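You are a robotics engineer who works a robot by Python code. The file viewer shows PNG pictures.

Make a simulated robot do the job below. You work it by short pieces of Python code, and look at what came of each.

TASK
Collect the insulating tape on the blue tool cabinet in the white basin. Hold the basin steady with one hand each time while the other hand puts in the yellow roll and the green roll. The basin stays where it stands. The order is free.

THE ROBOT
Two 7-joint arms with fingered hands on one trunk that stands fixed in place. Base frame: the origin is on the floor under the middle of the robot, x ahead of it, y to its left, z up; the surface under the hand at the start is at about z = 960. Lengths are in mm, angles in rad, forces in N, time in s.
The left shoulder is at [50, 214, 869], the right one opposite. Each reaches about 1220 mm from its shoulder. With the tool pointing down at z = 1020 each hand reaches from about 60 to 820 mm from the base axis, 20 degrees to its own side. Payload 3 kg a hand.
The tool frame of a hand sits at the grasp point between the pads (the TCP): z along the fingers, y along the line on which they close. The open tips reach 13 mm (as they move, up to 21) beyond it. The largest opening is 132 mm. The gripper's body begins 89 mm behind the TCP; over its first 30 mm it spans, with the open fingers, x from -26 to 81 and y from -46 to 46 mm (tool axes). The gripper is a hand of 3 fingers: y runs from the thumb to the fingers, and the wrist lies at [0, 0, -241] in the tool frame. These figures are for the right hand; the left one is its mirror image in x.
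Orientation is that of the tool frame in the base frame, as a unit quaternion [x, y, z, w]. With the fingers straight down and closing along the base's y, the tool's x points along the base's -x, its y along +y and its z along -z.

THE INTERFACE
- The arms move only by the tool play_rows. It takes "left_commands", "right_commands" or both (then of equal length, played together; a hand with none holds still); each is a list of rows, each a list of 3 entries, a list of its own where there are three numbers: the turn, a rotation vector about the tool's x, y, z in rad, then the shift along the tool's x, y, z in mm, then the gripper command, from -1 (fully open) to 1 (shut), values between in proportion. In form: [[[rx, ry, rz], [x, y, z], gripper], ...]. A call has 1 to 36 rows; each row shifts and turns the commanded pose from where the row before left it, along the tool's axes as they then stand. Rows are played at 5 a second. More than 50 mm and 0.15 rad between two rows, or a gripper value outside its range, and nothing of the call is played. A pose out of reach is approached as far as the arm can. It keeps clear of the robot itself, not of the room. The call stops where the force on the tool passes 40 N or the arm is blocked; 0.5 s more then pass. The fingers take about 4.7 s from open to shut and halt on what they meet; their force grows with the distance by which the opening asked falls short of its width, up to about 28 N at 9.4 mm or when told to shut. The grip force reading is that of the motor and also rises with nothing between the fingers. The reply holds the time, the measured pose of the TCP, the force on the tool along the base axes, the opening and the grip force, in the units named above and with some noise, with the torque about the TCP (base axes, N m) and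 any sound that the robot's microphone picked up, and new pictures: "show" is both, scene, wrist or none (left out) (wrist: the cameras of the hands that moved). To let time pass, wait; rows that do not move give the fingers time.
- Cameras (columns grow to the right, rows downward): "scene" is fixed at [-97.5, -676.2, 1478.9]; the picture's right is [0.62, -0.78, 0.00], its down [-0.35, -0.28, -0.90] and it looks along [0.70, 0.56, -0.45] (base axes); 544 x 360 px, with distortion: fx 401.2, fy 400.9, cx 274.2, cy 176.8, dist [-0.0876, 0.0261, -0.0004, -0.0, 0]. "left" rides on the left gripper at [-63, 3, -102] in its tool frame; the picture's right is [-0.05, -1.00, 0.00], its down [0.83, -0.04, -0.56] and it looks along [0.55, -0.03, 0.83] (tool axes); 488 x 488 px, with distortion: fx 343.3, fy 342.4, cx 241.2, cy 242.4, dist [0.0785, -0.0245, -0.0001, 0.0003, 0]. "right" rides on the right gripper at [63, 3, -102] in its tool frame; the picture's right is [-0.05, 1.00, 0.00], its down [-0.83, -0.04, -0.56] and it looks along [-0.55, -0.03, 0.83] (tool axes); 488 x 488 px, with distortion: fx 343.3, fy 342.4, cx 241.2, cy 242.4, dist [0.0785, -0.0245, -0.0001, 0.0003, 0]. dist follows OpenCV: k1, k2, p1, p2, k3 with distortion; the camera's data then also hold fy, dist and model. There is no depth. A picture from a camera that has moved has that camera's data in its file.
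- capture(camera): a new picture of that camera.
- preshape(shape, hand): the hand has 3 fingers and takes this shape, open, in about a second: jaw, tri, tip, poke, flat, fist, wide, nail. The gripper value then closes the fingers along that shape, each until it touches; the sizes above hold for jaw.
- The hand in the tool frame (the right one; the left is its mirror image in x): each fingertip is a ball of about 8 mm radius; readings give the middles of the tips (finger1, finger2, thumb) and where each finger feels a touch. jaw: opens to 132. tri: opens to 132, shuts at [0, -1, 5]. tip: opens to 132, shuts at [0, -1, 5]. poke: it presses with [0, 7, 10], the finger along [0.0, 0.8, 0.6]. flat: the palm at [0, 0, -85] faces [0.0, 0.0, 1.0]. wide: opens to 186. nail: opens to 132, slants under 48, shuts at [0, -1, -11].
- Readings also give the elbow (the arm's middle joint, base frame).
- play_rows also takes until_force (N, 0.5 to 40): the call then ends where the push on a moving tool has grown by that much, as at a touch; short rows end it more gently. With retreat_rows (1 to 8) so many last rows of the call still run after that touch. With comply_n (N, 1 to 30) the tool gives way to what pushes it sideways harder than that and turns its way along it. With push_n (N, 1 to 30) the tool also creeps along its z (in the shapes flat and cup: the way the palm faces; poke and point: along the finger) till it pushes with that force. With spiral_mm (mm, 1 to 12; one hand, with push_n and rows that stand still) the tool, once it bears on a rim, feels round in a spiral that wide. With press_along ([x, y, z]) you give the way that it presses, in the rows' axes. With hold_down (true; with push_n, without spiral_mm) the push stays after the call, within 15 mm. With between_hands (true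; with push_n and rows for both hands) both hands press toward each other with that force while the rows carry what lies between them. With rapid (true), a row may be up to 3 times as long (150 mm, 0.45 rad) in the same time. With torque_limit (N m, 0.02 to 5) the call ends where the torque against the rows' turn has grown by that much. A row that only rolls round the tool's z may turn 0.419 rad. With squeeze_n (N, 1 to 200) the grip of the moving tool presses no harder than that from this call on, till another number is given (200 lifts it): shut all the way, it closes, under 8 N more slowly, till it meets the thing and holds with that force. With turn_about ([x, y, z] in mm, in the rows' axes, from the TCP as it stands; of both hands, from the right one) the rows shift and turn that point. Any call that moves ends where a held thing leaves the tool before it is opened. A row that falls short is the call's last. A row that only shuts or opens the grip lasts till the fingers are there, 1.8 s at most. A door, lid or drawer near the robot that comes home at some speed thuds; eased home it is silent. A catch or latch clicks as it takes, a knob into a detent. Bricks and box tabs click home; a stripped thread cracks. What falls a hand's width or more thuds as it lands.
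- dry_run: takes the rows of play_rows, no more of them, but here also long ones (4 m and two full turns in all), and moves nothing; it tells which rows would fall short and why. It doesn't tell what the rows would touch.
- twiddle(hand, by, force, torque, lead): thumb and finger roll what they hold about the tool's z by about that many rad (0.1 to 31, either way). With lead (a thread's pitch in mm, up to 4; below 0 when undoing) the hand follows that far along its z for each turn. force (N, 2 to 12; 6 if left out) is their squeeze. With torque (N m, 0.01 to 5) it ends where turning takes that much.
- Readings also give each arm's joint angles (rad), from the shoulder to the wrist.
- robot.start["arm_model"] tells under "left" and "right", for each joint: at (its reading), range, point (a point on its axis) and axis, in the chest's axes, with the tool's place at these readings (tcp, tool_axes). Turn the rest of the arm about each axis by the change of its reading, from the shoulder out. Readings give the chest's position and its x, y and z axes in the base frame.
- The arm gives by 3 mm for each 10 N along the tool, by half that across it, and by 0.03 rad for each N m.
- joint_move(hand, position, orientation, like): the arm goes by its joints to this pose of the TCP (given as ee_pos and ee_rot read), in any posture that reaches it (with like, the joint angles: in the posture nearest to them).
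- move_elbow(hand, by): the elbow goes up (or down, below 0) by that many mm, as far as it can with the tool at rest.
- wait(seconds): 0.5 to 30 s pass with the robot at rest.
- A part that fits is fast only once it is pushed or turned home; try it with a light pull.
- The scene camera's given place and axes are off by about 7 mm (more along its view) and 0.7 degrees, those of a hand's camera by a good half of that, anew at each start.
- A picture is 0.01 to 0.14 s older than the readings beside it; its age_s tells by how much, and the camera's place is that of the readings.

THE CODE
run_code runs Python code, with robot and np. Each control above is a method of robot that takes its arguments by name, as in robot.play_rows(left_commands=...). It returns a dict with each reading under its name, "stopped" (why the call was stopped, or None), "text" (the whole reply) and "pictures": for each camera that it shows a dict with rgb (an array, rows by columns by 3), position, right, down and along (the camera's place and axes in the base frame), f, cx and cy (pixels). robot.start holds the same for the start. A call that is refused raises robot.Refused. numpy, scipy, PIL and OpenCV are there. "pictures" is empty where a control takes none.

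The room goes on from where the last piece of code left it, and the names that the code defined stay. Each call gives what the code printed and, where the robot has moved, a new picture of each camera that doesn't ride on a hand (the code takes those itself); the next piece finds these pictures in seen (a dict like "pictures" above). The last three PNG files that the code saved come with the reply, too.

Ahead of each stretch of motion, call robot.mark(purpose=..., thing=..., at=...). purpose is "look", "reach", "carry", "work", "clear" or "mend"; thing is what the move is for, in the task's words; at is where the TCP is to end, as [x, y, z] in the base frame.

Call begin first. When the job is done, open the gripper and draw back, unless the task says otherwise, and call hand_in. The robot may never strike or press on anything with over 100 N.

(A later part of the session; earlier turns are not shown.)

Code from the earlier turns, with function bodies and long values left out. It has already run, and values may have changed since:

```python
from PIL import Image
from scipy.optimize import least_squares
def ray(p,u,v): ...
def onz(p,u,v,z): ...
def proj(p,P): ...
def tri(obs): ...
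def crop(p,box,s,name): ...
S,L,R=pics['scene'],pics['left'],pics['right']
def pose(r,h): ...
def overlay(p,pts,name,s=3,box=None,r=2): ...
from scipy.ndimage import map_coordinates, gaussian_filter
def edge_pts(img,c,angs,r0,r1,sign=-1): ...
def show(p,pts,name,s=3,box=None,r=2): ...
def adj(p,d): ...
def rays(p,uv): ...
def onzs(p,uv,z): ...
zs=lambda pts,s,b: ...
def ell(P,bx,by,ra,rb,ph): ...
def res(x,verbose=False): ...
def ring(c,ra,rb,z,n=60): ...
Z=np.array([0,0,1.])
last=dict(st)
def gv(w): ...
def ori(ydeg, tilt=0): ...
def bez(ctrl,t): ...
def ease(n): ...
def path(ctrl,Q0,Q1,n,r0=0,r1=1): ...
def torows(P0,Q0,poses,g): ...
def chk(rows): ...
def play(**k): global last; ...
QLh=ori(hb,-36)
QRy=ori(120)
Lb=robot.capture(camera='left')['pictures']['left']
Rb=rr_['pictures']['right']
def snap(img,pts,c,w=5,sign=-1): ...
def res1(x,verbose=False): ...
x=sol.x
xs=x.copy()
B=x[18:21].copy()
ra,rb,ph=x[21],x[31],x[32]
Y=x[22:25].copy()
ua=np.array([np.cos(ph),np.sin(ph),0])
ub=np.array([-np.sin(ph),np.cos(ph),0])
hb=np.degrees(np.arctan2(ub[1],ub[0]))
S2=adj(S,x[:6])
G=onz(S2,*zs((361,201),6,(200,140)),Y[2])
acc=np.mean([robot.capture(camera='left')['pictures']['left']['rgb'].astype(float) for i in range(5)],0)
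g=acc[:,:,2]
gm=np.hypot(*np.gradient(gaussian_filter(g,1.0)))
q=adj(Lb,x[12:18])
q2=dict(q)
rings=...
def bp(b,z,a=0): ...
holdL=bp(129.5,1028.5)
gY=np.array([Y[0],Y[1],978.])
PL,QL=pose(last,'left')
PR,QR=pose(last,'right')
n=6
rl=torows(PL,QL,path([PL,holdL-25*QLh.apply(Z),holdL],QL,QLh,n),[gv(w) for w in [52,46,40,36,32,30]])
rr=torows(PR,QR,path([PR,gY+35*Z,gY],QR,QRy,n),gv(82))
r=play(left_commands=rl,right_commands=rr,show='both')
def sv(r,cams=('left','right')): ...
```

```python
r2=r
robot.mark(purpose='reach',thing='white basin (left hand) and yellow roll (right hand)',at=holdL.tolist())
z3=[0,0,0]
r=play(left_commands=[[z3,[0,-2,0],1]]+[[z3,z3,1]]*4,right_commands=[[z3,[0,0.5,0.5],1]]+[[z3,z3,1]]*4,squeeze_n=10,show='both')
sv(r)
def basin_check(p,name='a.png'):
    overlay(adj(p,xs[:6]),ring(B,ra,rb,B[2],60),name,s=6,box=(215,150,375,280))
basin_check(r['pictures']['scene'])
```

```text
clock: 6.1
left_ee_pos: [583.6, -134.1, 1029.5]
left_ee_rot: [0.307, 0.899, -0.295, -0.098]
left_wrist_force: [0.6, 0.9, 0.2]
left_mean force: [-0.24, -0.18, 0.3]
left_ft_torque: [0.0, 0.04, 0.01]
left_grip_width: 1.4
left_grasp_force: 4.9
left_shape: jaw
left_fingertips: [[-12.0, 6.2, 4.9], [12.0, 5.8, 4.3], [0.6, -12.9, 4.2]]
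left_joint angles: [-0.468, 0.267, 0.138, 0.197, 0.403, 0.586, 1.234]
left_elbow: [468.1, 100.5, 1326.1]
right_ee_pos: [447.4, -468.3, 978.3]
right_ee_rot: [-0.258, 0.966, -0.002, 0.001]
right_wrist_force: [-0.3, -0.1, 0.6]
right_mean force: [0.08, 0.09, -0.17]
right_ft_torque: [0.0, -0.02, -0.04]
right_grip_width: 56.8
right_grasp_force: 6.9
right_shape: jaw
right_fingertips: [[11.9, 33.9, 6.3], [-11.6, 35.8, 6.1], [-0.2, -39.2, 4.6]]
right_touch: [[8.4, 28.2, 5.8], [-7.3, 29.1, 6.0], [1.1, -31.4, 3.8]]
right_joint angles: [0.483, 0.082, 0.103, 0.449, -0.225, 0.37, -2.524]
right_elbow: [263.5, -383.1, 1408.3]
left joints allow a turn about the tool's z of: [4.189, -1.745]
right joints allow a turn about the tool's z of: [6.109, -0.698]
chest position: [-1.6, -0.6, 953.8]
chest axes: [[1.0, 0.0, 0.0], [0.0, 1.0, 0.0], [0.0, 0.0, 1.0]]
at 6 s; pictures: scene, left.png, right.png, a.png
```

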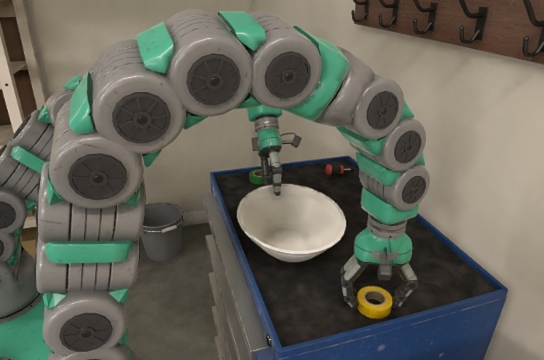

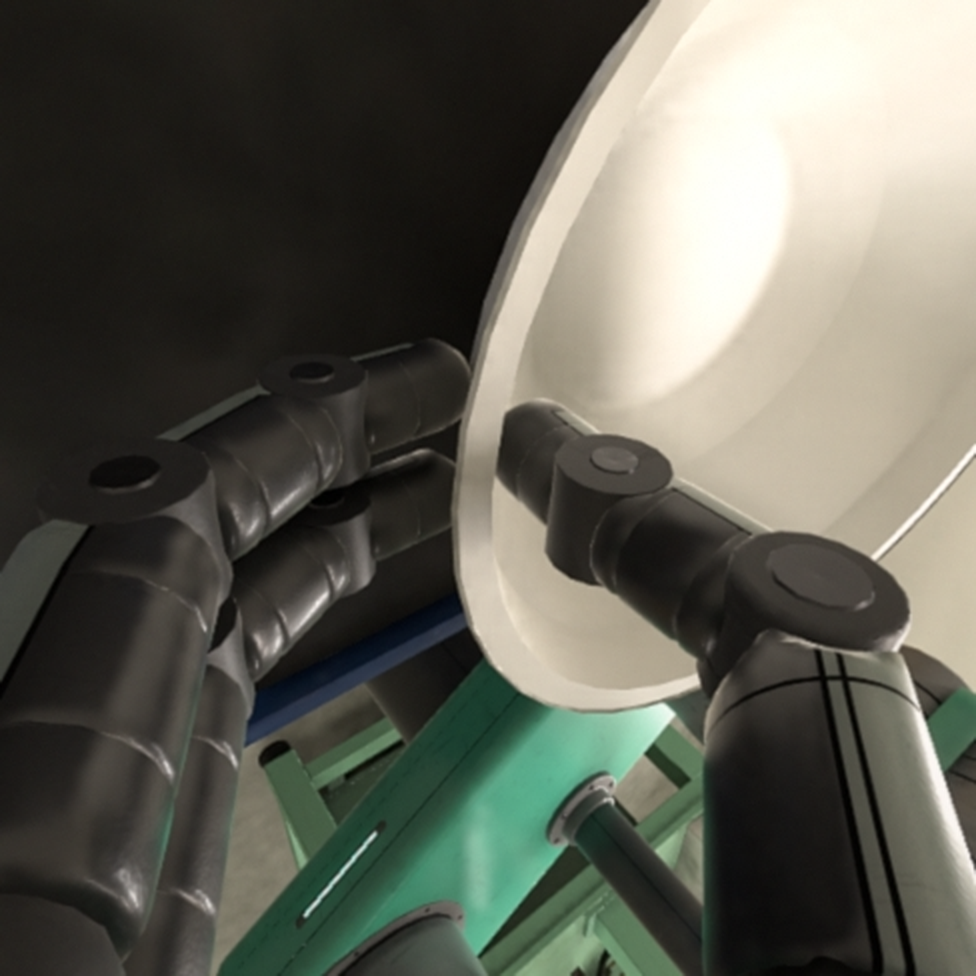

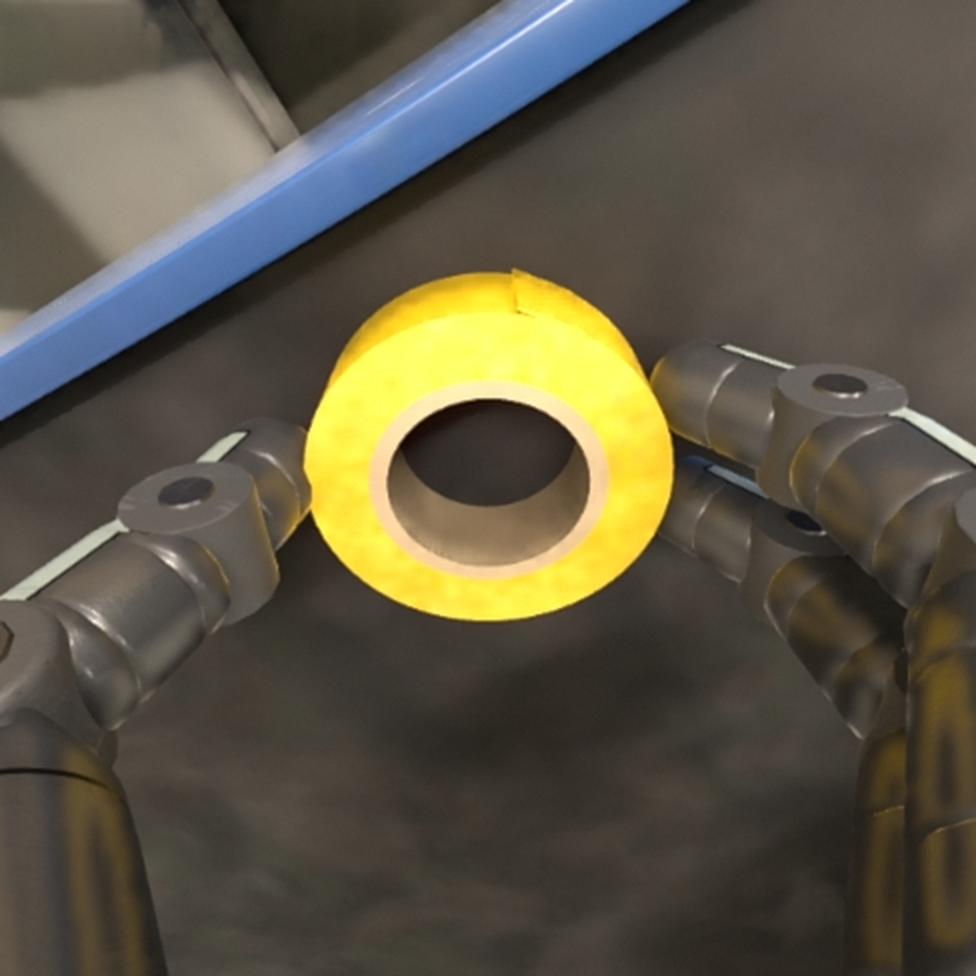

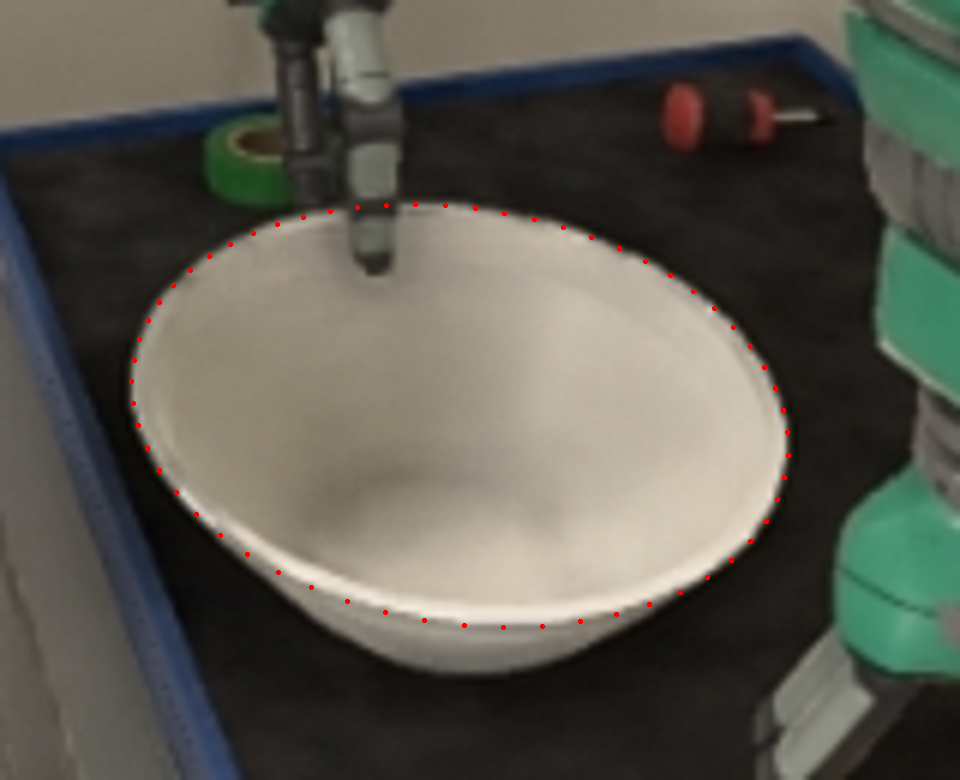

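```python
last=robot.wait(seconds=0.5); print(last['text'])
```

```text
clock: 6.6
left_ee_pos: [583.5, -134.2, 1029.5]
left_ee_rot: [0.307, 0.899, -0.295, -0.098]
left_wrist_force: [0.2, -0.6, 0.8]
left_mean force: [-0.21, 0.12, -0.21]
left_ft_torque: [0.02, -0.02, -0.01]
left_grip_width: 0.7
left_grasp_force: 9.7
left_shape: jaw
left_fingertips: [[-12.3, 4.8, 3.8], [12.1, 5.3, 4.4], [-0.3, -8.7, 2.2]]
left_touch: [[-9.5, -0.9, 4.5], [9.8, -0.9, 5.0], [0.0, -2.0, 1.9]]
left_joint angles: [-0.468, 0.267, 0.138, 0.197, 0.403, 0.586, 1.234]
left_elbow: [468.1, 100.5, 1326.1]
right_ee_pos: [447.4, -468.3, 978.2]
right_ee_rot: [-0.258, 0.966, -0.002, 0.001]
right_wrist_force: [0.6, 0.3, 0.1]
right_mean force: [0.11, -0.05, -0.08]
right_ft_torque: [0.01, -0.02, -0.03]
right_grip_width: 54.0
right_grasp_force: 10.2
right_shape: jaw
right_fingertips: [[11.6, 34.5, 4.5], [-12.0, 34.8, 4.5], [-0.4, -37.0, 3.5]]
right_touch: [[8.4, 28.3, 5.2], [-9.4, 29.7, 5.0], [0.0, -29.9, 4.4]]
right_joint angles: [0.483, 0.082, 0.103, 0.449, -0.225, 0.368, -2.524]
right_elbow: [263.5, -383.1, 1408.3]
chest position: [-1.6, -0.6, 953.8]
chest axes: [[1.0, 0.0, 0.0], [0.0, 1.0, 0.0], [0.0, 0.0, 1.0]]
at 7 s; pictures: scene
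```

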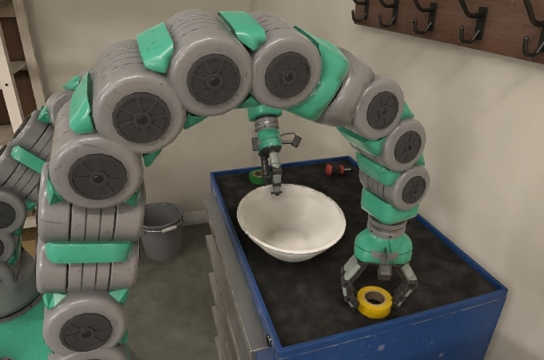

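```python
basin_check(seen['scene'])
r=dict(last); r['pictures']={}; sv(r); r3=r
# clearance model of the inner wall
kz=np.array([[0.421,966],[0.608,985.2],[0.89,1022.7],[0.941,1041]])
zz=np.arange(966,1041,1.0); wall=np.vstack([ring(B,ra*k,rb*k,z,200) for z,k in zip(zz,np.interp(zz,kz[:,1],kz[:,0]))])
from scipy.spatial import cKDTree
kd=cKDTree(wall)
for off in [-26,-30,-33]:
  for yd in [130,136,142]:
    for op in [0,5]:
        Q=ori(yd);P=bp(off,983)
        t=P+Q.apply([[12,35+op,5],[-12,35+op,5],[0,-38-op,4],[12,47+op,-13],[-12,47+op,-13],[0,-49-op,-13]])
        print(off,yd,op,np.round(kd.query(t)[0]-8,1))
```

```text
-26 130 0 [ 3.4 11.4  2.7 10.4 16.7  8.6]
-26 130 5 [ 0.8  8.  -0.4  7.5 13.5  5.1]
-26 136 0 [ 2.6  9.7  3.5  9.5 15.1  9.3]
-26 136 5 [-0.1  6.4  0.4  6.5 11.8  6. ]
-26 142 0 [ 1.9  8.2  4.4  8.7 13.6 10.3]
-26 142 5 [-0.8  4.9  1.3  5.6 10.3  7. ]
-30 130 0 [ 2.2 11.   1.4  9.5 16.5  7.4]
-30 130 5 [-0.3  7.7 -1.7  6.6 13.3  3.9]
-30 136 0 [ 1.3  9.1  2.3  8.5 14.7  8.4]
-30 136 5 [-1.3  5.9 -0.7  5.3 11.5  4.9]
-30 142 0 [ 0.5  7.5  3.4  7.6 13.1  9.4]
-30 142 5 [-2.1  4.3  0.4  4.3  9.8  6.1]
-33 130 0 [ 1.2 10.5  0.4  8.8 16.3  6.5]
-33 130 5 [-1.2  7.3 -2.7  5.8 13.1  2.9]
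-33 136 0 [ 0.2  8.6  1.4  7.6 14.4  7.5]
-33 136 5 [-2.3  5.5 -1.6  4.5 11.2  4. ]
-33 142 0 [-0.7  6.9  2.5  6.6 12.7  8.7]
-33 142 5 [-3.2  3.8 -0.4  3.3  9.4  5.4]
at 7 s; pictures: a.png, left.png, right.png
```

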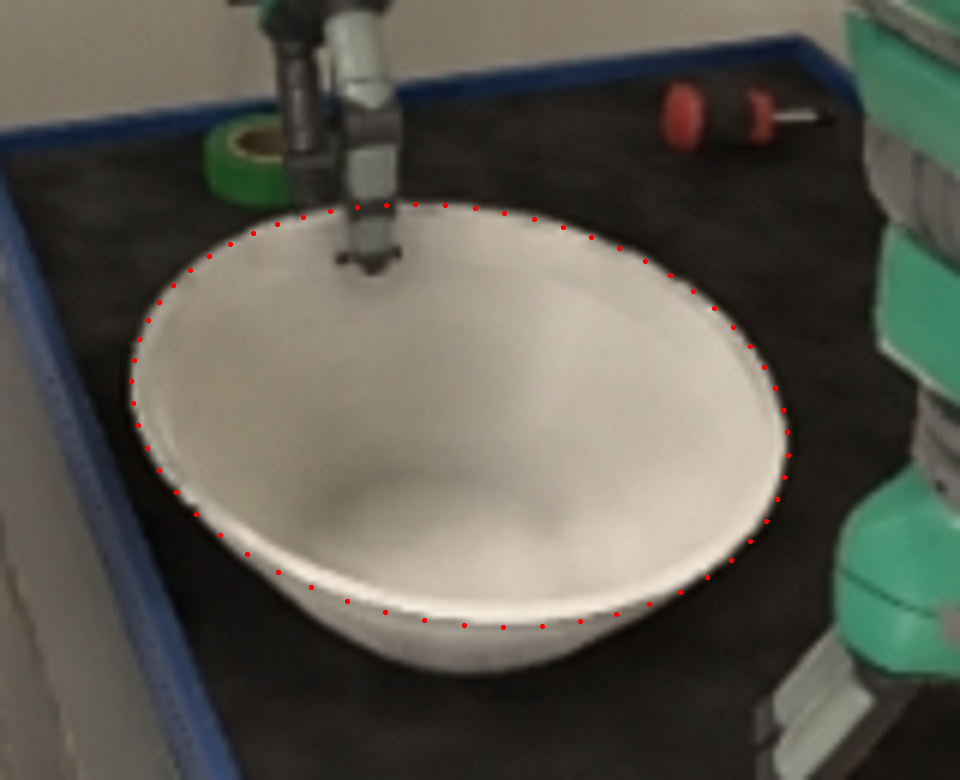

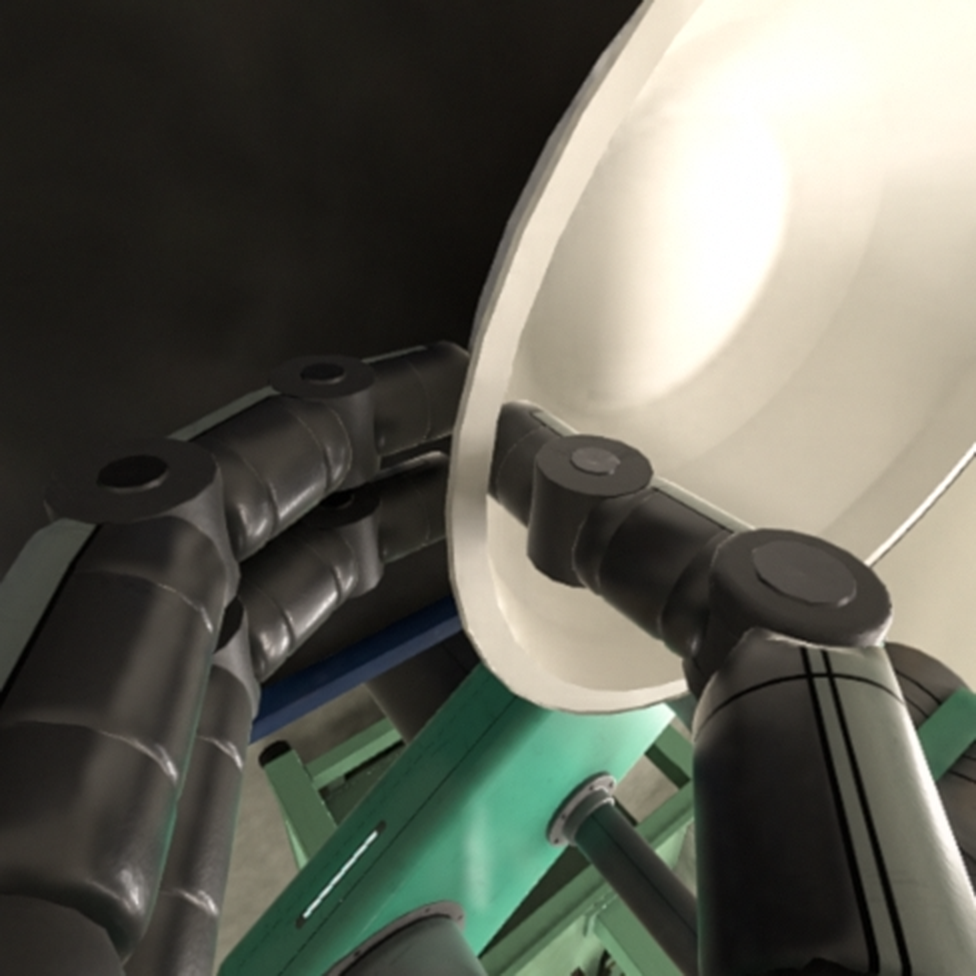

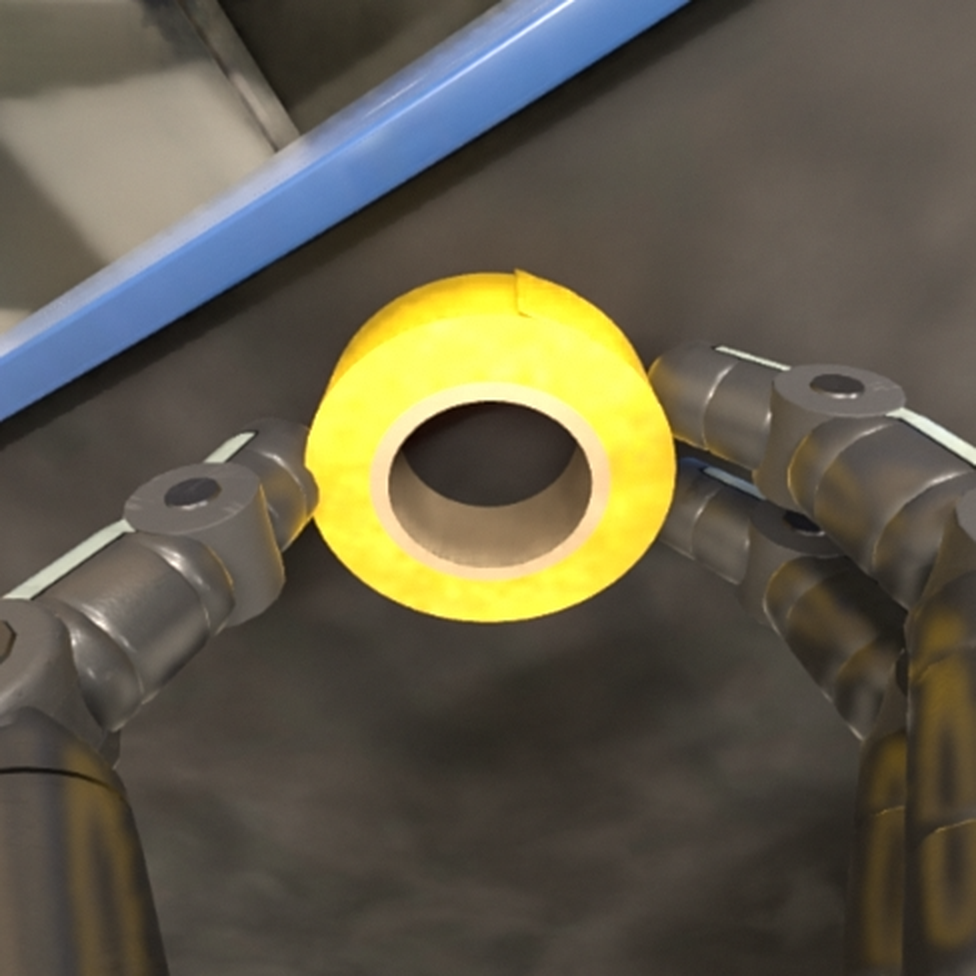

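```python
rimpts=np.vstack([ring(B,ra,rb,1041,300),wall]); kd2=cKDTree(rimpts)
t_=np.linspace(0,2*np.pi,24)
load=np.vstack([np.c_[31.5*np.cos(t_),31.5*np.sin(t_),np.full(24,18)],[[20,45,13],[-20,45,13],[0,-48,13],[20,65,-40],[-20,65,-40],[0,-68,-40]]])
def clear(poses,pts): return np.round([kd2.query(P+Q.apply(pts))[0].min() for P,Q in poses])
PR,QR=pose(last,'right'); QRp=ori(136); tgt=bp(-28.5,998)
n=15
ps=path([PR,PR+160*Z,tgt+150*Z,tgt],QR,QRp,n,0.1,0.8)
rr=torows(PR,QR,ps,1); cl=clear(ps,load); print(chk(rr),cl,[round(p[0][2]) for p in ps])
d=robot.dry_run(right_commands=rr)['text']; print(d)
if 'every row is in reach' in d and cl[:-2].min()>=18:
    robot.mark(purpose='carry',thing='yellow roll',at=bp(-28.5,983).tolist())
    r=play(right_commands=rr,show='both'); sv(r); basin_check(r['pictures']['scene']); print(tgt)
```

```text
(np.float64(0.03540939093615053), np.float64(31.034946860831706)) [42. 39. 42. 39. 28. 33. 42. 46. 42. 39. 39. 37. 26. 15.  7.] [989, 1006, 1026, 1048, 1070, 1089, 1101, 1105, 1100, 1086, 1067, 1045, 1025, 1009, 998]
every row is in reach
right fingertips at the last pose, as now bent (base frame): [[455.0, -245.0, 993.0], [471.0, -227.0, 993.0], [514.0, -286.0, 994.0]]
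clock: 10.1
left_ee_pos: [583.6, -134.1, 1029.5]
left_ee_rot: [0.307, 0.899, -0.295, -0.098]
left_wrist_force: [-0.6, -0.3, 0.2]
left_ft_torque: [0.04, -0.03, 0.0]
left_grip_width: 0.6
left_grasp_force: 10.1
left_shape: jaw
left_fingertips: [[-12.3, 4.8, 3.8], [12.1, 5.3, 4.4], [-0.3, -8.7, 2.2]]
left_touch: [[-9.4, -1.0, 4.7], [9.7, -0.8, 5.3], [0.4, -2.4, 1.7]]
left_joint angles: [-0.468, 0.267, 0.138, 0.197, 0.403, 0.586, 1.234]
left_elbow: [468.1, 100.5, 1326.1]
right_ee_pos: [486.3, -260.3, 995.3]
right_ee_rot: [-0.39, 0.921, 0.003, -0.001]
right_wrist_force: [0.9, 0.5, -0.4]
right_ft_torque: [-0.02, -0.01, 0.03]
right_grip_width: 53.9
right_grasp_force: 10.4
right_shape: jaw
right_fingertips: [[11.6, 34.5, 4.5], [-11.8, 34.8, 6.3], [-0.4, -37.0, 3.5]]
right_touch: [[8.4, 28.7, 4.6], [-8.9, 30.2, 6.6], [0.0, -30.8, 3.8]]
right_joint angles: [0.099, 0.052, 0.014, 0.468, -0.024, 0.372, -2.466]
right_elbow: [283.8, -242.0, 1425.6]
right joints allow a turn about the tool's z of: [6.109, -1.047]
chest position: [-1.6, -0.6, 953.8]
chest axes: [[1.0, 0.0, 0.0], [0.0, 1.0, 0.0], [0.0, 0.0, 1.0]]
[ 486.58071633 -260.00381355  998.        ]
at 10 s; pictures: scene, left.png, right.png, a.png
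```

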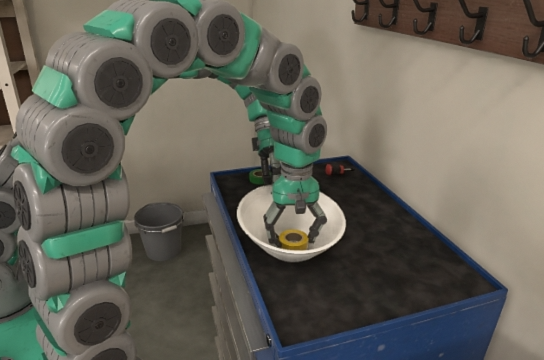

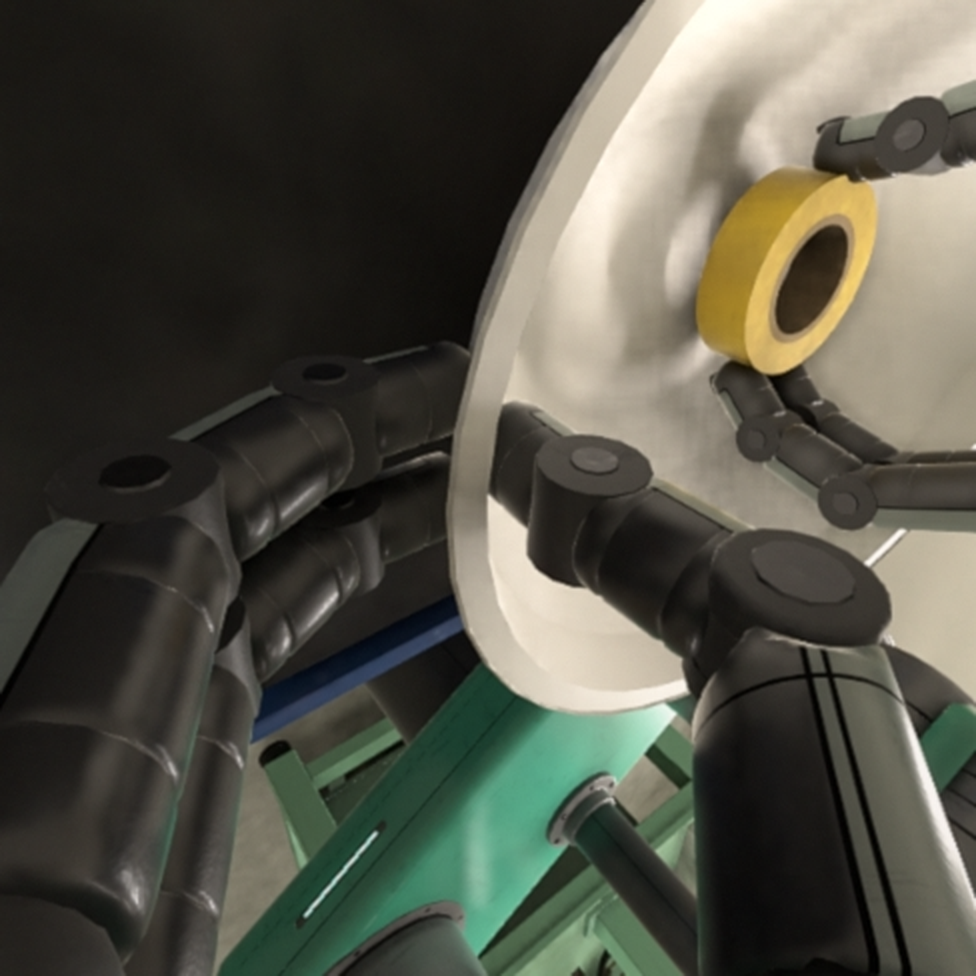

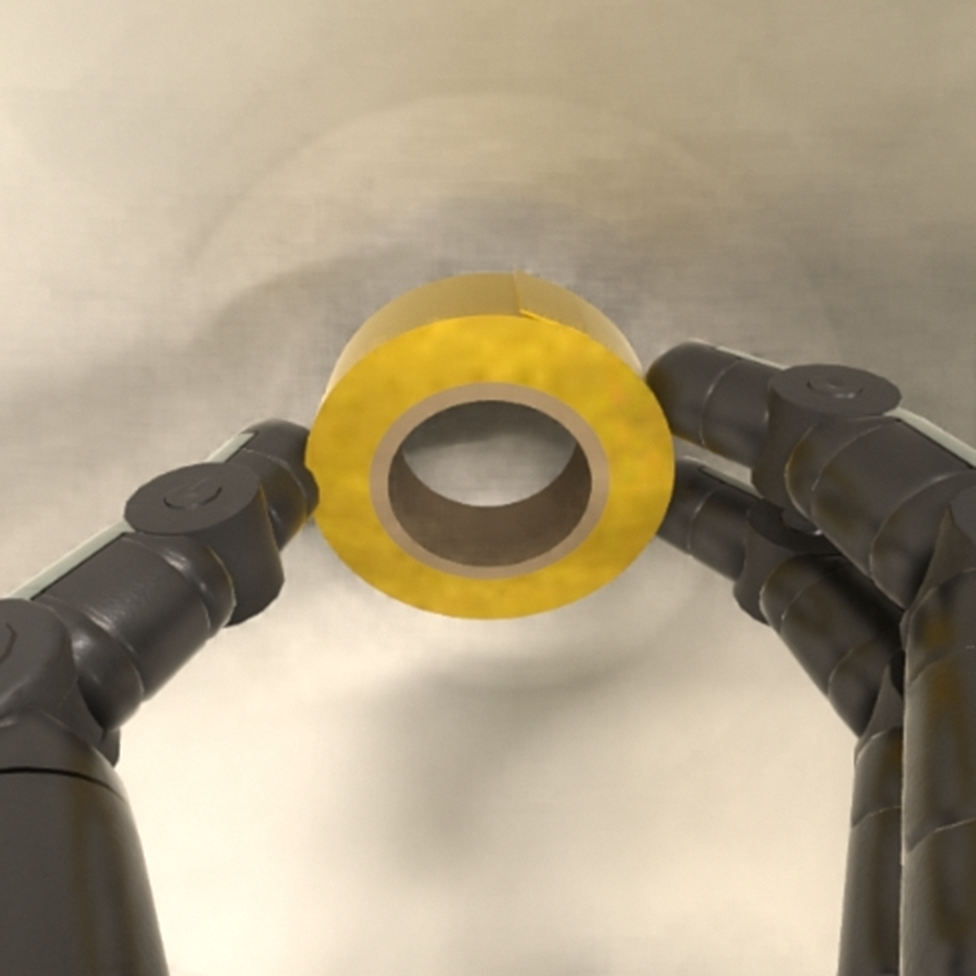

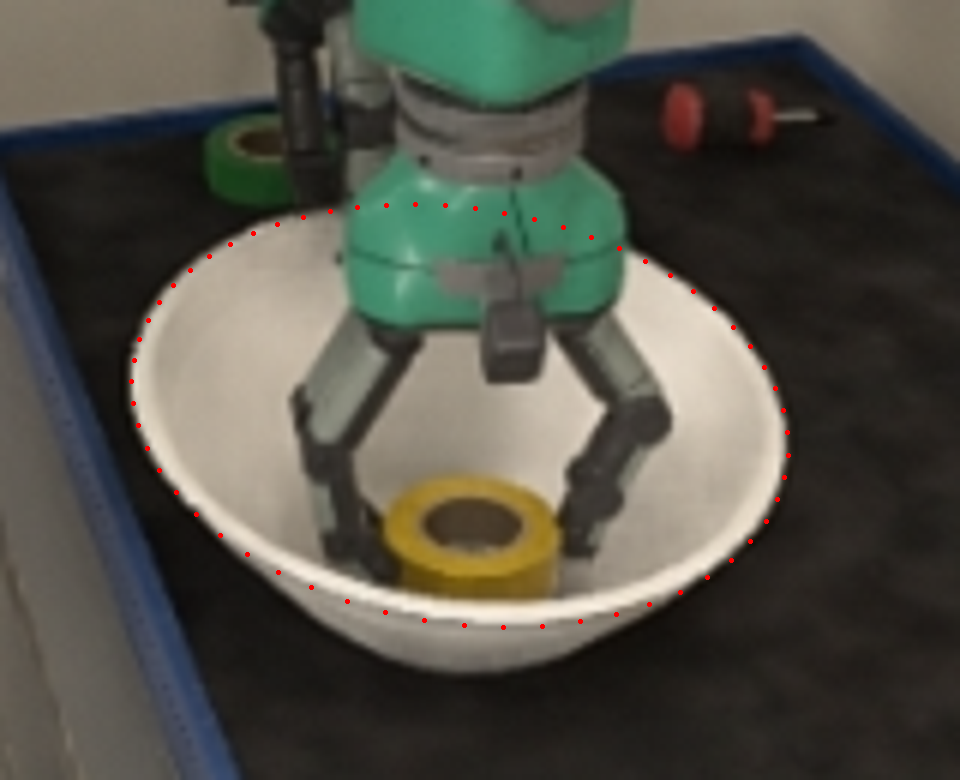

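```python
robot.mark(purpose='carry',thing='yellow roll',at=bp(-28.5,982).tolist())
r=play(right_commands=[[z3,[0,0,d],1] for d in [4,4,3,2,2,2]],until_force=2.5,show='both'); sv(r)
```

```text
clock: 12.3
left_ee_pos: [583.6, -134.1, 1029.5]
left_ee_rot: [0.307, 0.899, -0.295, -0.098]
left_wrist_force: [-0.8, 0.2, 0.2]
left_ft_torque: [0.01, 0.03, 0.0]
left_grip_width: 0.6
left_grasp_force: 9.7
left_shape: jaw
left_fingertips: [[-12.3, 4.8, 3.8], [12.1, 5.3, 4.4], [-0.3, -8.7, 2.2]]
left_touch: [[-10.3, -1.0, 5.2], [9.3, -0.3, 4.4], [0.4, -1.9, 2.2]]
left_joint angles: [-0.468, 0.267, 0.138, 0.197, 0.403, 0.586, 1.234]
left_elbow: [468.1, 100.5, 1326.1]
right_ee_pos: [487.9, -259.3, 982.0]
right_ee_rot: [-0.39, 0.921, 0.003, 0.001]
right_wrist_force: [-0.3, -0.3, 2.1]
right_ft_torque: [-0.02, -0.01, 0.03]
right_grip_width: 53.7
right_grasp_force: 10.3
right_shape: jaw
right_fingertips: [[11.6, 34.5, 4.5], [-11.8, 34.8, 6.3], [-0.4, -37.0, 3.5]]
right_touch: [[7.7, 27.9, 5.3], [-8.7, 29.8, 6.0], [-0.4, -30.3, 4.0]]
right_joint angles: [0.106, 0.058, 0.0, 0.476, 0.005, 0.356, -2.482]
right_elbow: [291.7, -242.9, 1421.3]
right joints allow a turn about the tool's z of: [6.109, -1.047]
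chest position: [-1.6, -0.6, 953.8]
chest axes: [[1.0, 0.0, 0.0], [0.0, 1.0, 0.0], [0.0, 0.0, 1.0]]
stopped in row 6 (right hand): the force on the tool changed by as much as was asked; the commanded pose now lies on the row's line, as far along as the tool got
at 12 s; pictures: scene, left.png, right.png
```

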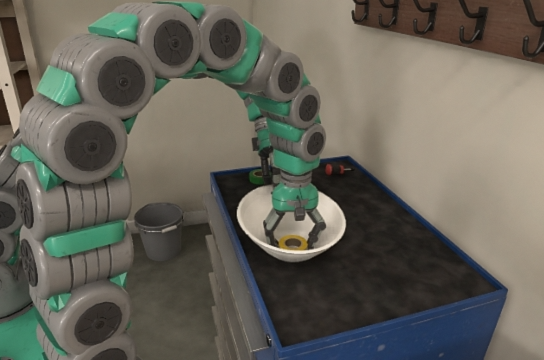

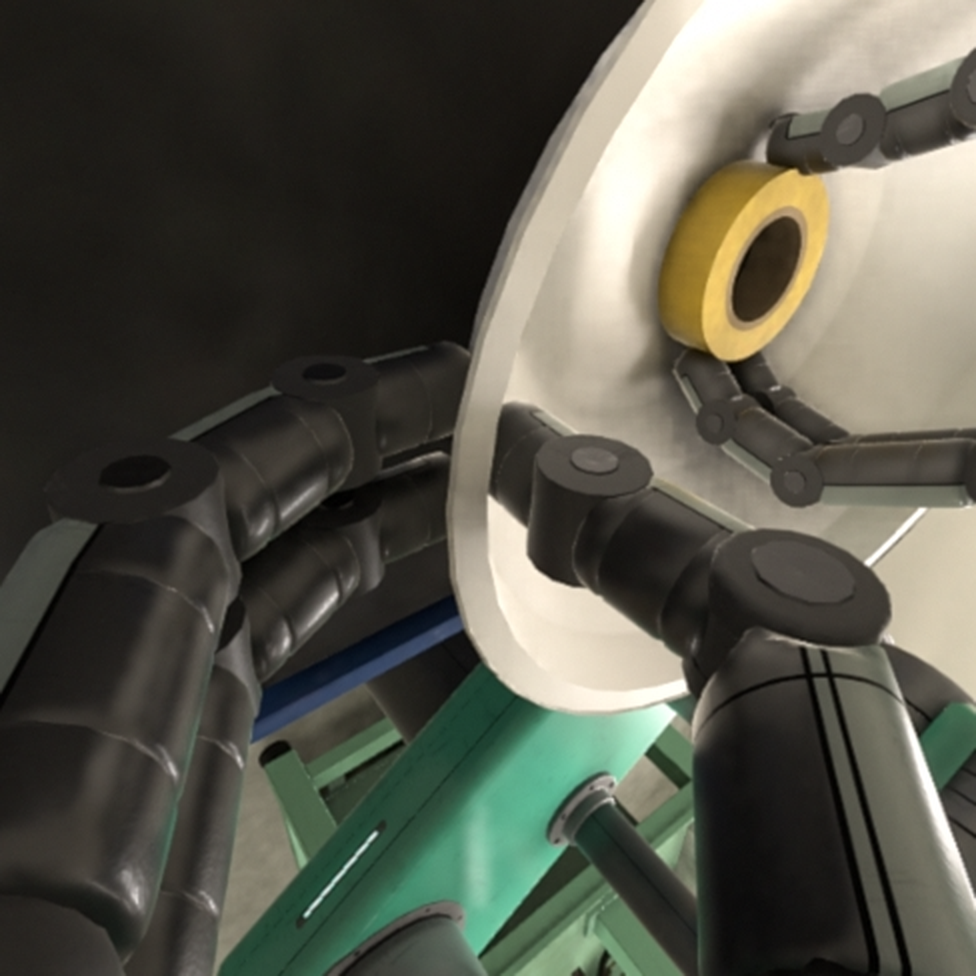

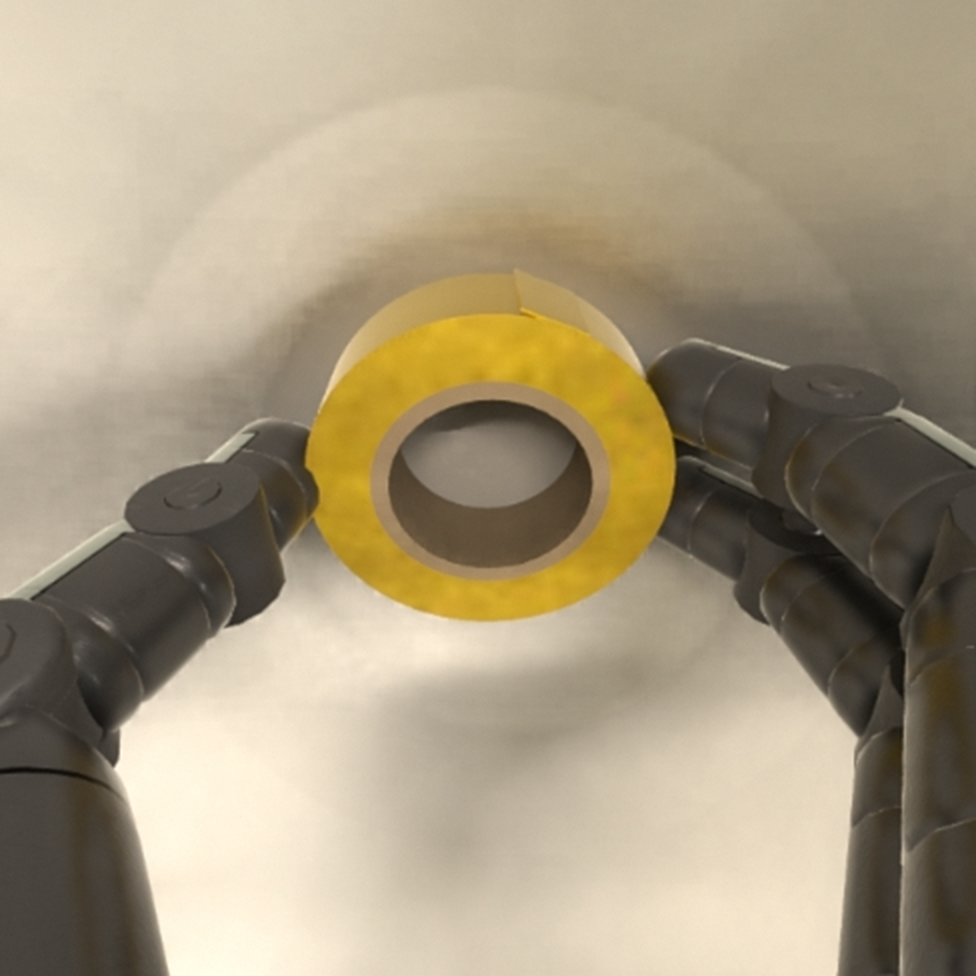

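```python
PR,QR=pose(last,'right'); Yin=PR.copy()
QRh=ori(hb,36); holdR=bp(-129,1029); preRh=holdR-58*QRh.apply(Z)
n=17
ps=path([PR,PR+95*Z,preRh+45*Z+25*ub,preRh],QR,QRh,n,0.07,1.0)
ws=np.interp(np.arange(n),[0,3,6,n-1],[68,70,68,48])
rr=torows(PR,QR,ps,[gv(w) for w in ws])
tp_=np.array([[12,43,6],[-12,43,6],[0,-43,4],[12,52,-13],[-12,52,-13],[0,-52,-13],[12,60,-40],[-12,60,-40],[0,-60,-40],[75,3,-102]])
cl=clear(ps,tp_)-8; print(chk(rr),cl,[round(p[0][2]) for p in ps])
d=robot.dry_run(right_commands=rr+[[z3,[0,0,58],0]])['text']; print(d)
if 'every row is in reach' in d and cl[3:].min()>=15 and chk(rr)[0]<0.15:
    robot.mark(purpose='clear',thing='yellow roll',at=PR.tolist())
    r=play(right_commands=[[z3,z3,gv(68)]])
    if r['stopped'] is None and r['right_grip_width']>63:
        robot.mark(purpose='reach',thing='white basin',at=holdR.tolist())
        r=play(right_commands=rr,show='both'); sv(r); basin_check(r['pictures']['scene']); print(preRh)
```

```text
(np.float64(0.13062881207221172), np.float64(16.10115252317061)) [ 1.  7. 15. 20. 25. 28. 25. 24. 20. 18. 20. 24. 30. 37. 42. 45. 47.] [988, 996, 1006, 1017, 1030, 1043, 1055, 1067, 1076, 1084, 1090, 1093, 1093, 1091, 1086, 1081, 1076]
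every row is in reach
right fingertips at the last pose, as now bent (base frame): [[435.0, -309.0, 1045.0], [454.0, -322.0, 1044.0], [409.0, -362.0, 1004.0]]
clock: 14.2
left_ee_pos: [583.4, -134.4, 1029.4]
left_ee_rot: [0.307, 0.899, -0.295, -0.098]
left_wrist_force: [0.6, -1.3, 0.4]
left_mean force: [-0.33, -0.18, 0.21]
left_ft_torque: [0.02, -0.01, 0.01]
left_grip_width: 0.6
left_grasp_force: 10.1
left_shape: jaw
left_fingertips: [[-12.3, 4.8, 3.8], [12.1, 5.3, 4.4], [-0.3, -8.7, 2.2]]
left_touch: [[-9.1, -0.4, 4.8], [10.2, -1.2, 5.0], [-0.3, -2.0, 1.7]]
left_joint angles: [-0.468, 0.267, 0.138, 0.197, 0.403, 0.586, 1.234]
left_elbow: [468.1, 100.5, 1326.1]
right_ee_pos: [487.1, -257.1, 982.0]
right_ee_rot: [-0.39, 0.921, 0.004, 0.001]
right_wrist_force: [-0.2, 1.8, 6.0]
right_mean force: [-0.02, 0.99, 2.02]
right_ft_torque: [0.01, 0.05, 0.03]
right_grip_width: 66.3
right_grasp_force: 0.1
right_shape: jaw
right_fingertips: [[11.4, 39.1, 3.7], [-11.9, 41.8, 5.5], [-0.2, -41.4, 3.9]]
right_touch: [[15.7, 46.5, 8.3], -, [5.8, -45.3, 13.8]]
right_joint angles: [0.106, 0.058, 0.0, 0.475, 0.005, 0.358, -2.482]
right_elbow: [291.7, -242.9, 1421.3]
right joints allow a turn about the tool's z of: [6.109, -1.047]
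chest position: [-1.6, -0.6, 953.8]
chest axes: [[1.0, 0.0, 0.0], [0.0, 1.0, 0.0], [0.0, 0.0, 1.0]]
clock: 18.0
left_ee_pos: [583.6, -134.1, 1029.4]
left_ee_rot: [0.307, 0.899, -0.295, -0.098]
left_wrist_force: [0.2, 0.3, -0.3]
left_ft_torque: [0.06, -0.02, 0.01]
left_grip_width: 0.3
left_grasp_force: 9.8
left_shape: jaw
left_fingertips: [[-12.3, 4.8, 3.8], [12.1, 5.3, 4.4], [-0.3, -8.7, 2.2]]
left_touch: [[-9.5, -0.9, 4.8], [10.1, -1.1, 5.1], [-0.1, -2.1, 2.3]]
left_joint angles: [-0.468, 0.267, 0.138, 0.197, 0.403, 0.586, 1.234]
left_elbow: [468.1, 100.5, 1326.1]
right_ee_pos: [402.6, -367.5, 1076.2]
right_ee_rot: [0.306, 0.902, 0.289, 0.099]
right_wrist_force: [0.2, 0.8, 0.1]
right_ft_torque: [0.0, 0.01, -0.01]
right_grip_width: 47.8
right_grasp_force: 0.0
right_shape: jaw
right_fingertips: [[11.2, 31.8, 5.3], [-11.8, 32.2, 5.5], [0.1, -32.7, 4.1]]
right_joint angles: [0.791, -0.002, 0.188, 0.499, 0.255, 0.415, -1.782]
right_elbow: [111.4, -395.1, 1432.2]
right joints allow a turn about the tool's z of: [5.411, -1.745]
chest position: [-1.6, -0.6, 953.8]
chest axes: [[1.0, 0.0, 0.0], [0.0, 1.0, 0.0], [0.0, 0.0, 1.0]]
[ 404.59598639 -366.74362779 1075.92298567]
at 18 s; pictures: scene, left.png, right.png, a.png
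```

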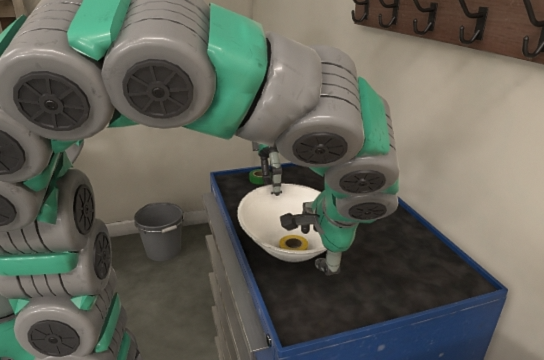

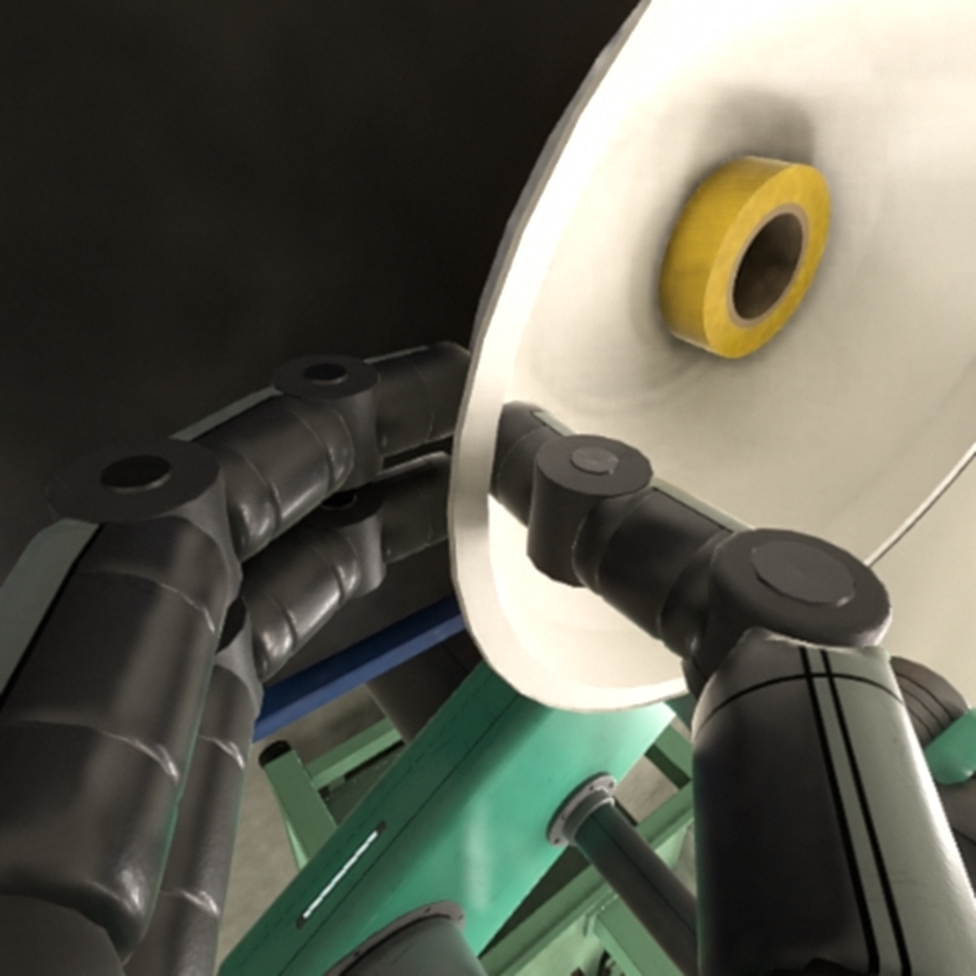

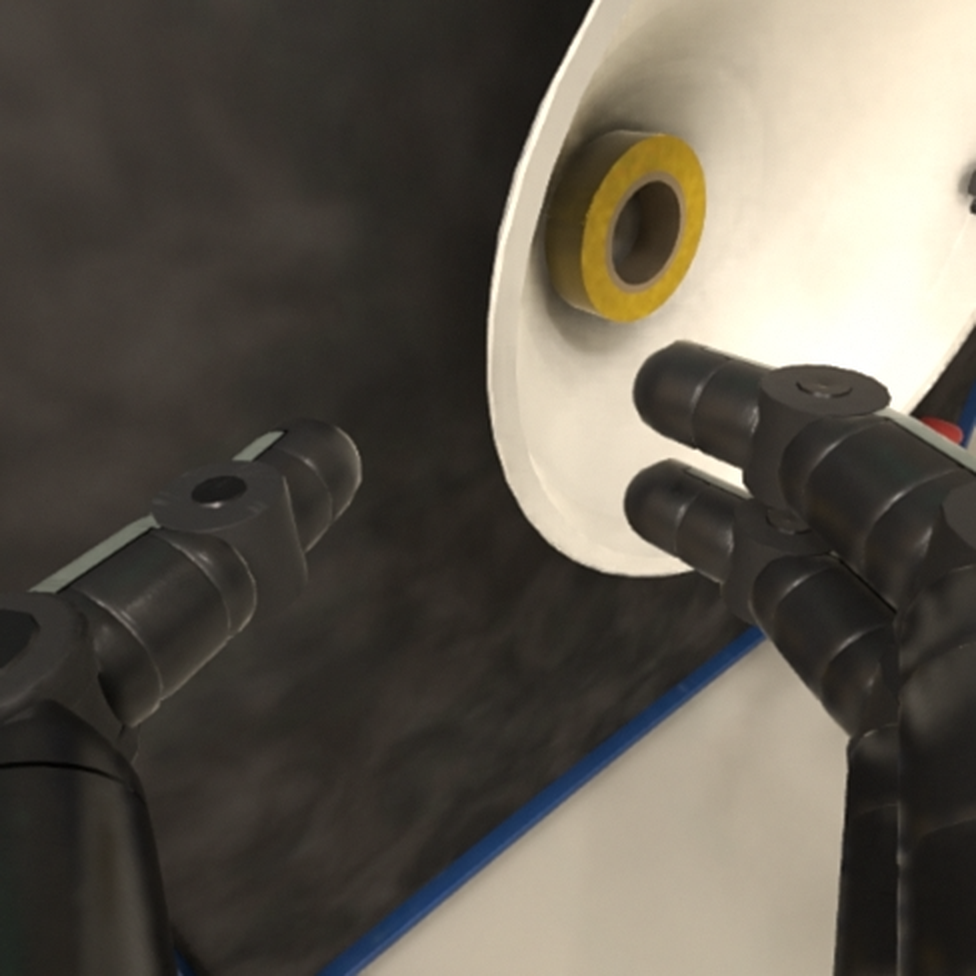

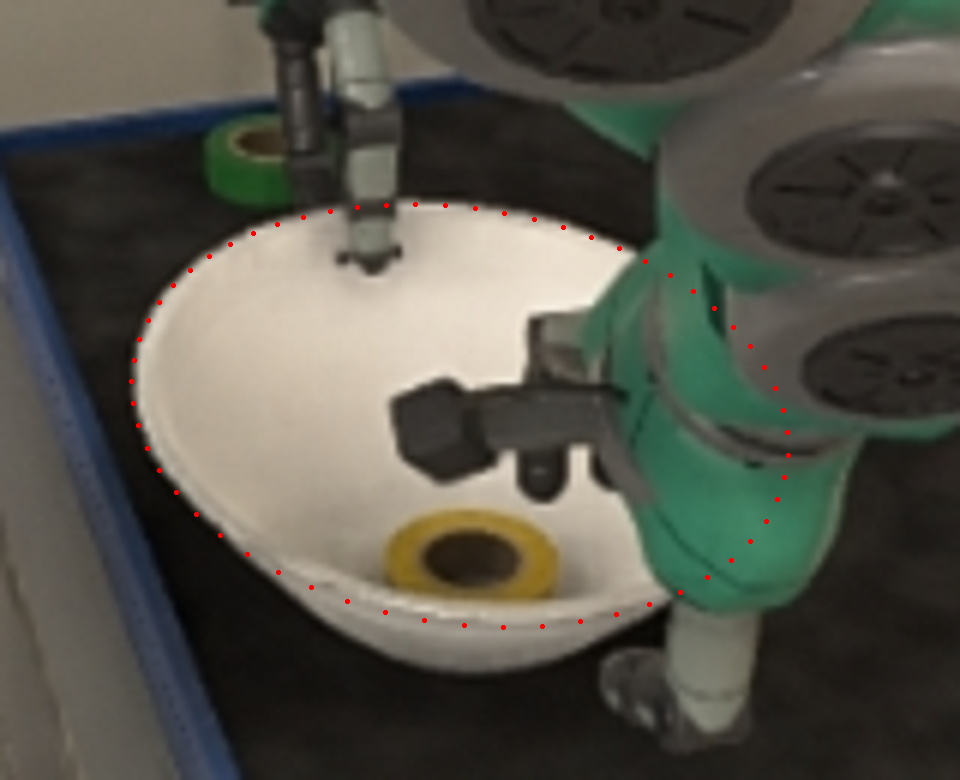

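```python
r4=r; Rc=adj(r4['pictures']['right'],xs[6:12]); Lc=adj(r4['pictures']['left'],xs[12:18])
g=Rc['rgb'].astype(float).mean(2)
e=snap(g,zs([(585,20),(560,60),(535,115),(515,170),(500,230),(491,290),(487,350),(490,410),(500,465),(520,510),(550,545),(590,568),(640,577),(680,574)],2,(0,0)),(350,140),w=6)
f=lambda v: ell(onzs(Rc,e,v[1])[0],*(B+v[0]*ub)[:2],ra,rb,ph)
s=least_squares(f,[0,1040]); print(s.x,np.round(s.fun,1)); print(np.round(f([0,B[2]]),1))
Yt=tri([(Rc,*zs((646,231),2,(0,0))),(Lc,*zs((768,264),2,(0,0)))]); print(Yt,(Yt[0]-B)@ub,(Yt[0]-B)@ua)
PL,QL=pose(last,'left');PR,QR=pose(last,'right')
QLg=ori(130); preG=np.array([G[0],G[1],1040.])
n=15
psL=path([PL,PL-90*QL.apply(Z),preG+70*Z,preG],QL,QLg,n,0.13,1.0)
rl=torows(PL,QL,psL,0); print(chk(rl),[round(p[0][2]) for p in psL]); print(clear(psL,tp_)-8)
print(robot.dry_run(left_commands=torows(PL,QL,psL+[(preG-62*Z,QLg),(preG+50*Z,QLg),(bp(37,1090),ori(132)),(bp(37,988),ori(132))],0))['text'])
```

```text
[   0.86945262 1042.42942399] [-1.1 -1.  -0.2  0.3  0.4  0.1 -0.2  0.2  0.3  0.6  0.7  0.2 -0.4 -0.6]
[-3.6 -3.6 -2.9 -2.5 -2.4 -2.8 -2.9 -2.2 -1.8 -1.  -0.1  0.2  0.6  1.3]
(array([ 489.88099579, -257.19896856,  980.38811281]), [np.float64(0.5691119294831749), np.float64(0.5691119294832755)]) -24.26525289444126 0.9087997062950505
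(np.float64(0.1496055952023108), np.float64(21.595201433803943)) [1035, 1044, 1053, 1063, 1072, 1079, 1085, 1088, 1088, 1086, 1080, 1070, 1059, 1048, 1040]
[ 30.  29.  30.  35.  42.  53.  68.  86. 106. 125. 144. 159. 166. 156. 149.]
left hand would fall short: row 18 (row 18: joint 7 at its end (1 is at the shoulder); short by 10.0 mm and 0.0 rad; another posture of the arm reaches the last pose)
left fingertips at the last pose, as now bent (base frame): [[532.0, -197.0, 984.0], [515.0, -213.0, 984.0], [533.0, -215.0, 985.0]]
at 18 s; pictures: scene
```

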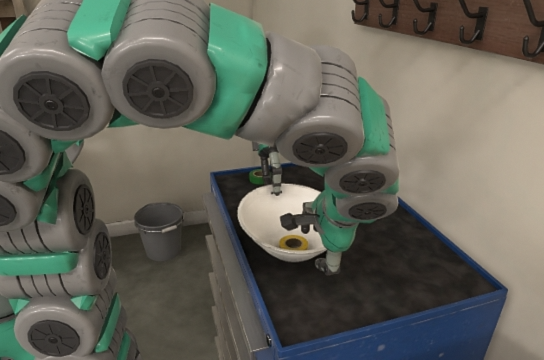

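```python
for yd in [118,122,126,-40]:
    Q=ori(yd);P=bp(39,991)
    t=P+Q.apply([[12,40,5],[-12,40,5],[0,-42,4]])
    print(yd,np.round(kd.query(t)[0]-8,1))
    Qg=ori(yd if yd>0 else -15)
    psL=path([PL,PL-90*QL.apply(Z),preG+70*Z,preG],QL,Qg,n,0.13,1.0)
    ps2=path([preG-62*Z,preG+100*Z,bp(39,1150),bp(39,990)],Qg,Q,15)
    print(robot.dry_run(left_commands=torows(PL,QL,psL+[(preG-62*Z,Qg)]+ps2,0))['text'].split('\n')[0])
```

```text
118 [ 2.2 -2.5 11.3]
every row is in reach
122 [ 3.1 -2.1 10.1]
every row is in reach
126 [ 3.9 -1.8  8.9]
every row is in reach
-40 [1.  9.  3.9]
left hand would fall short: row 6, 7, 8, 9, 10, 11, 12, 13, 14, 15, 16, 17, 18, 19, 20, 21, 22, 23, 24 (row 6: joint 6 at its end (1 is at the shoulder); short by 17.0 mm and 0.105 rad; another posture of the arm reaches the last pose)
at 18 s; pictures: scene
```

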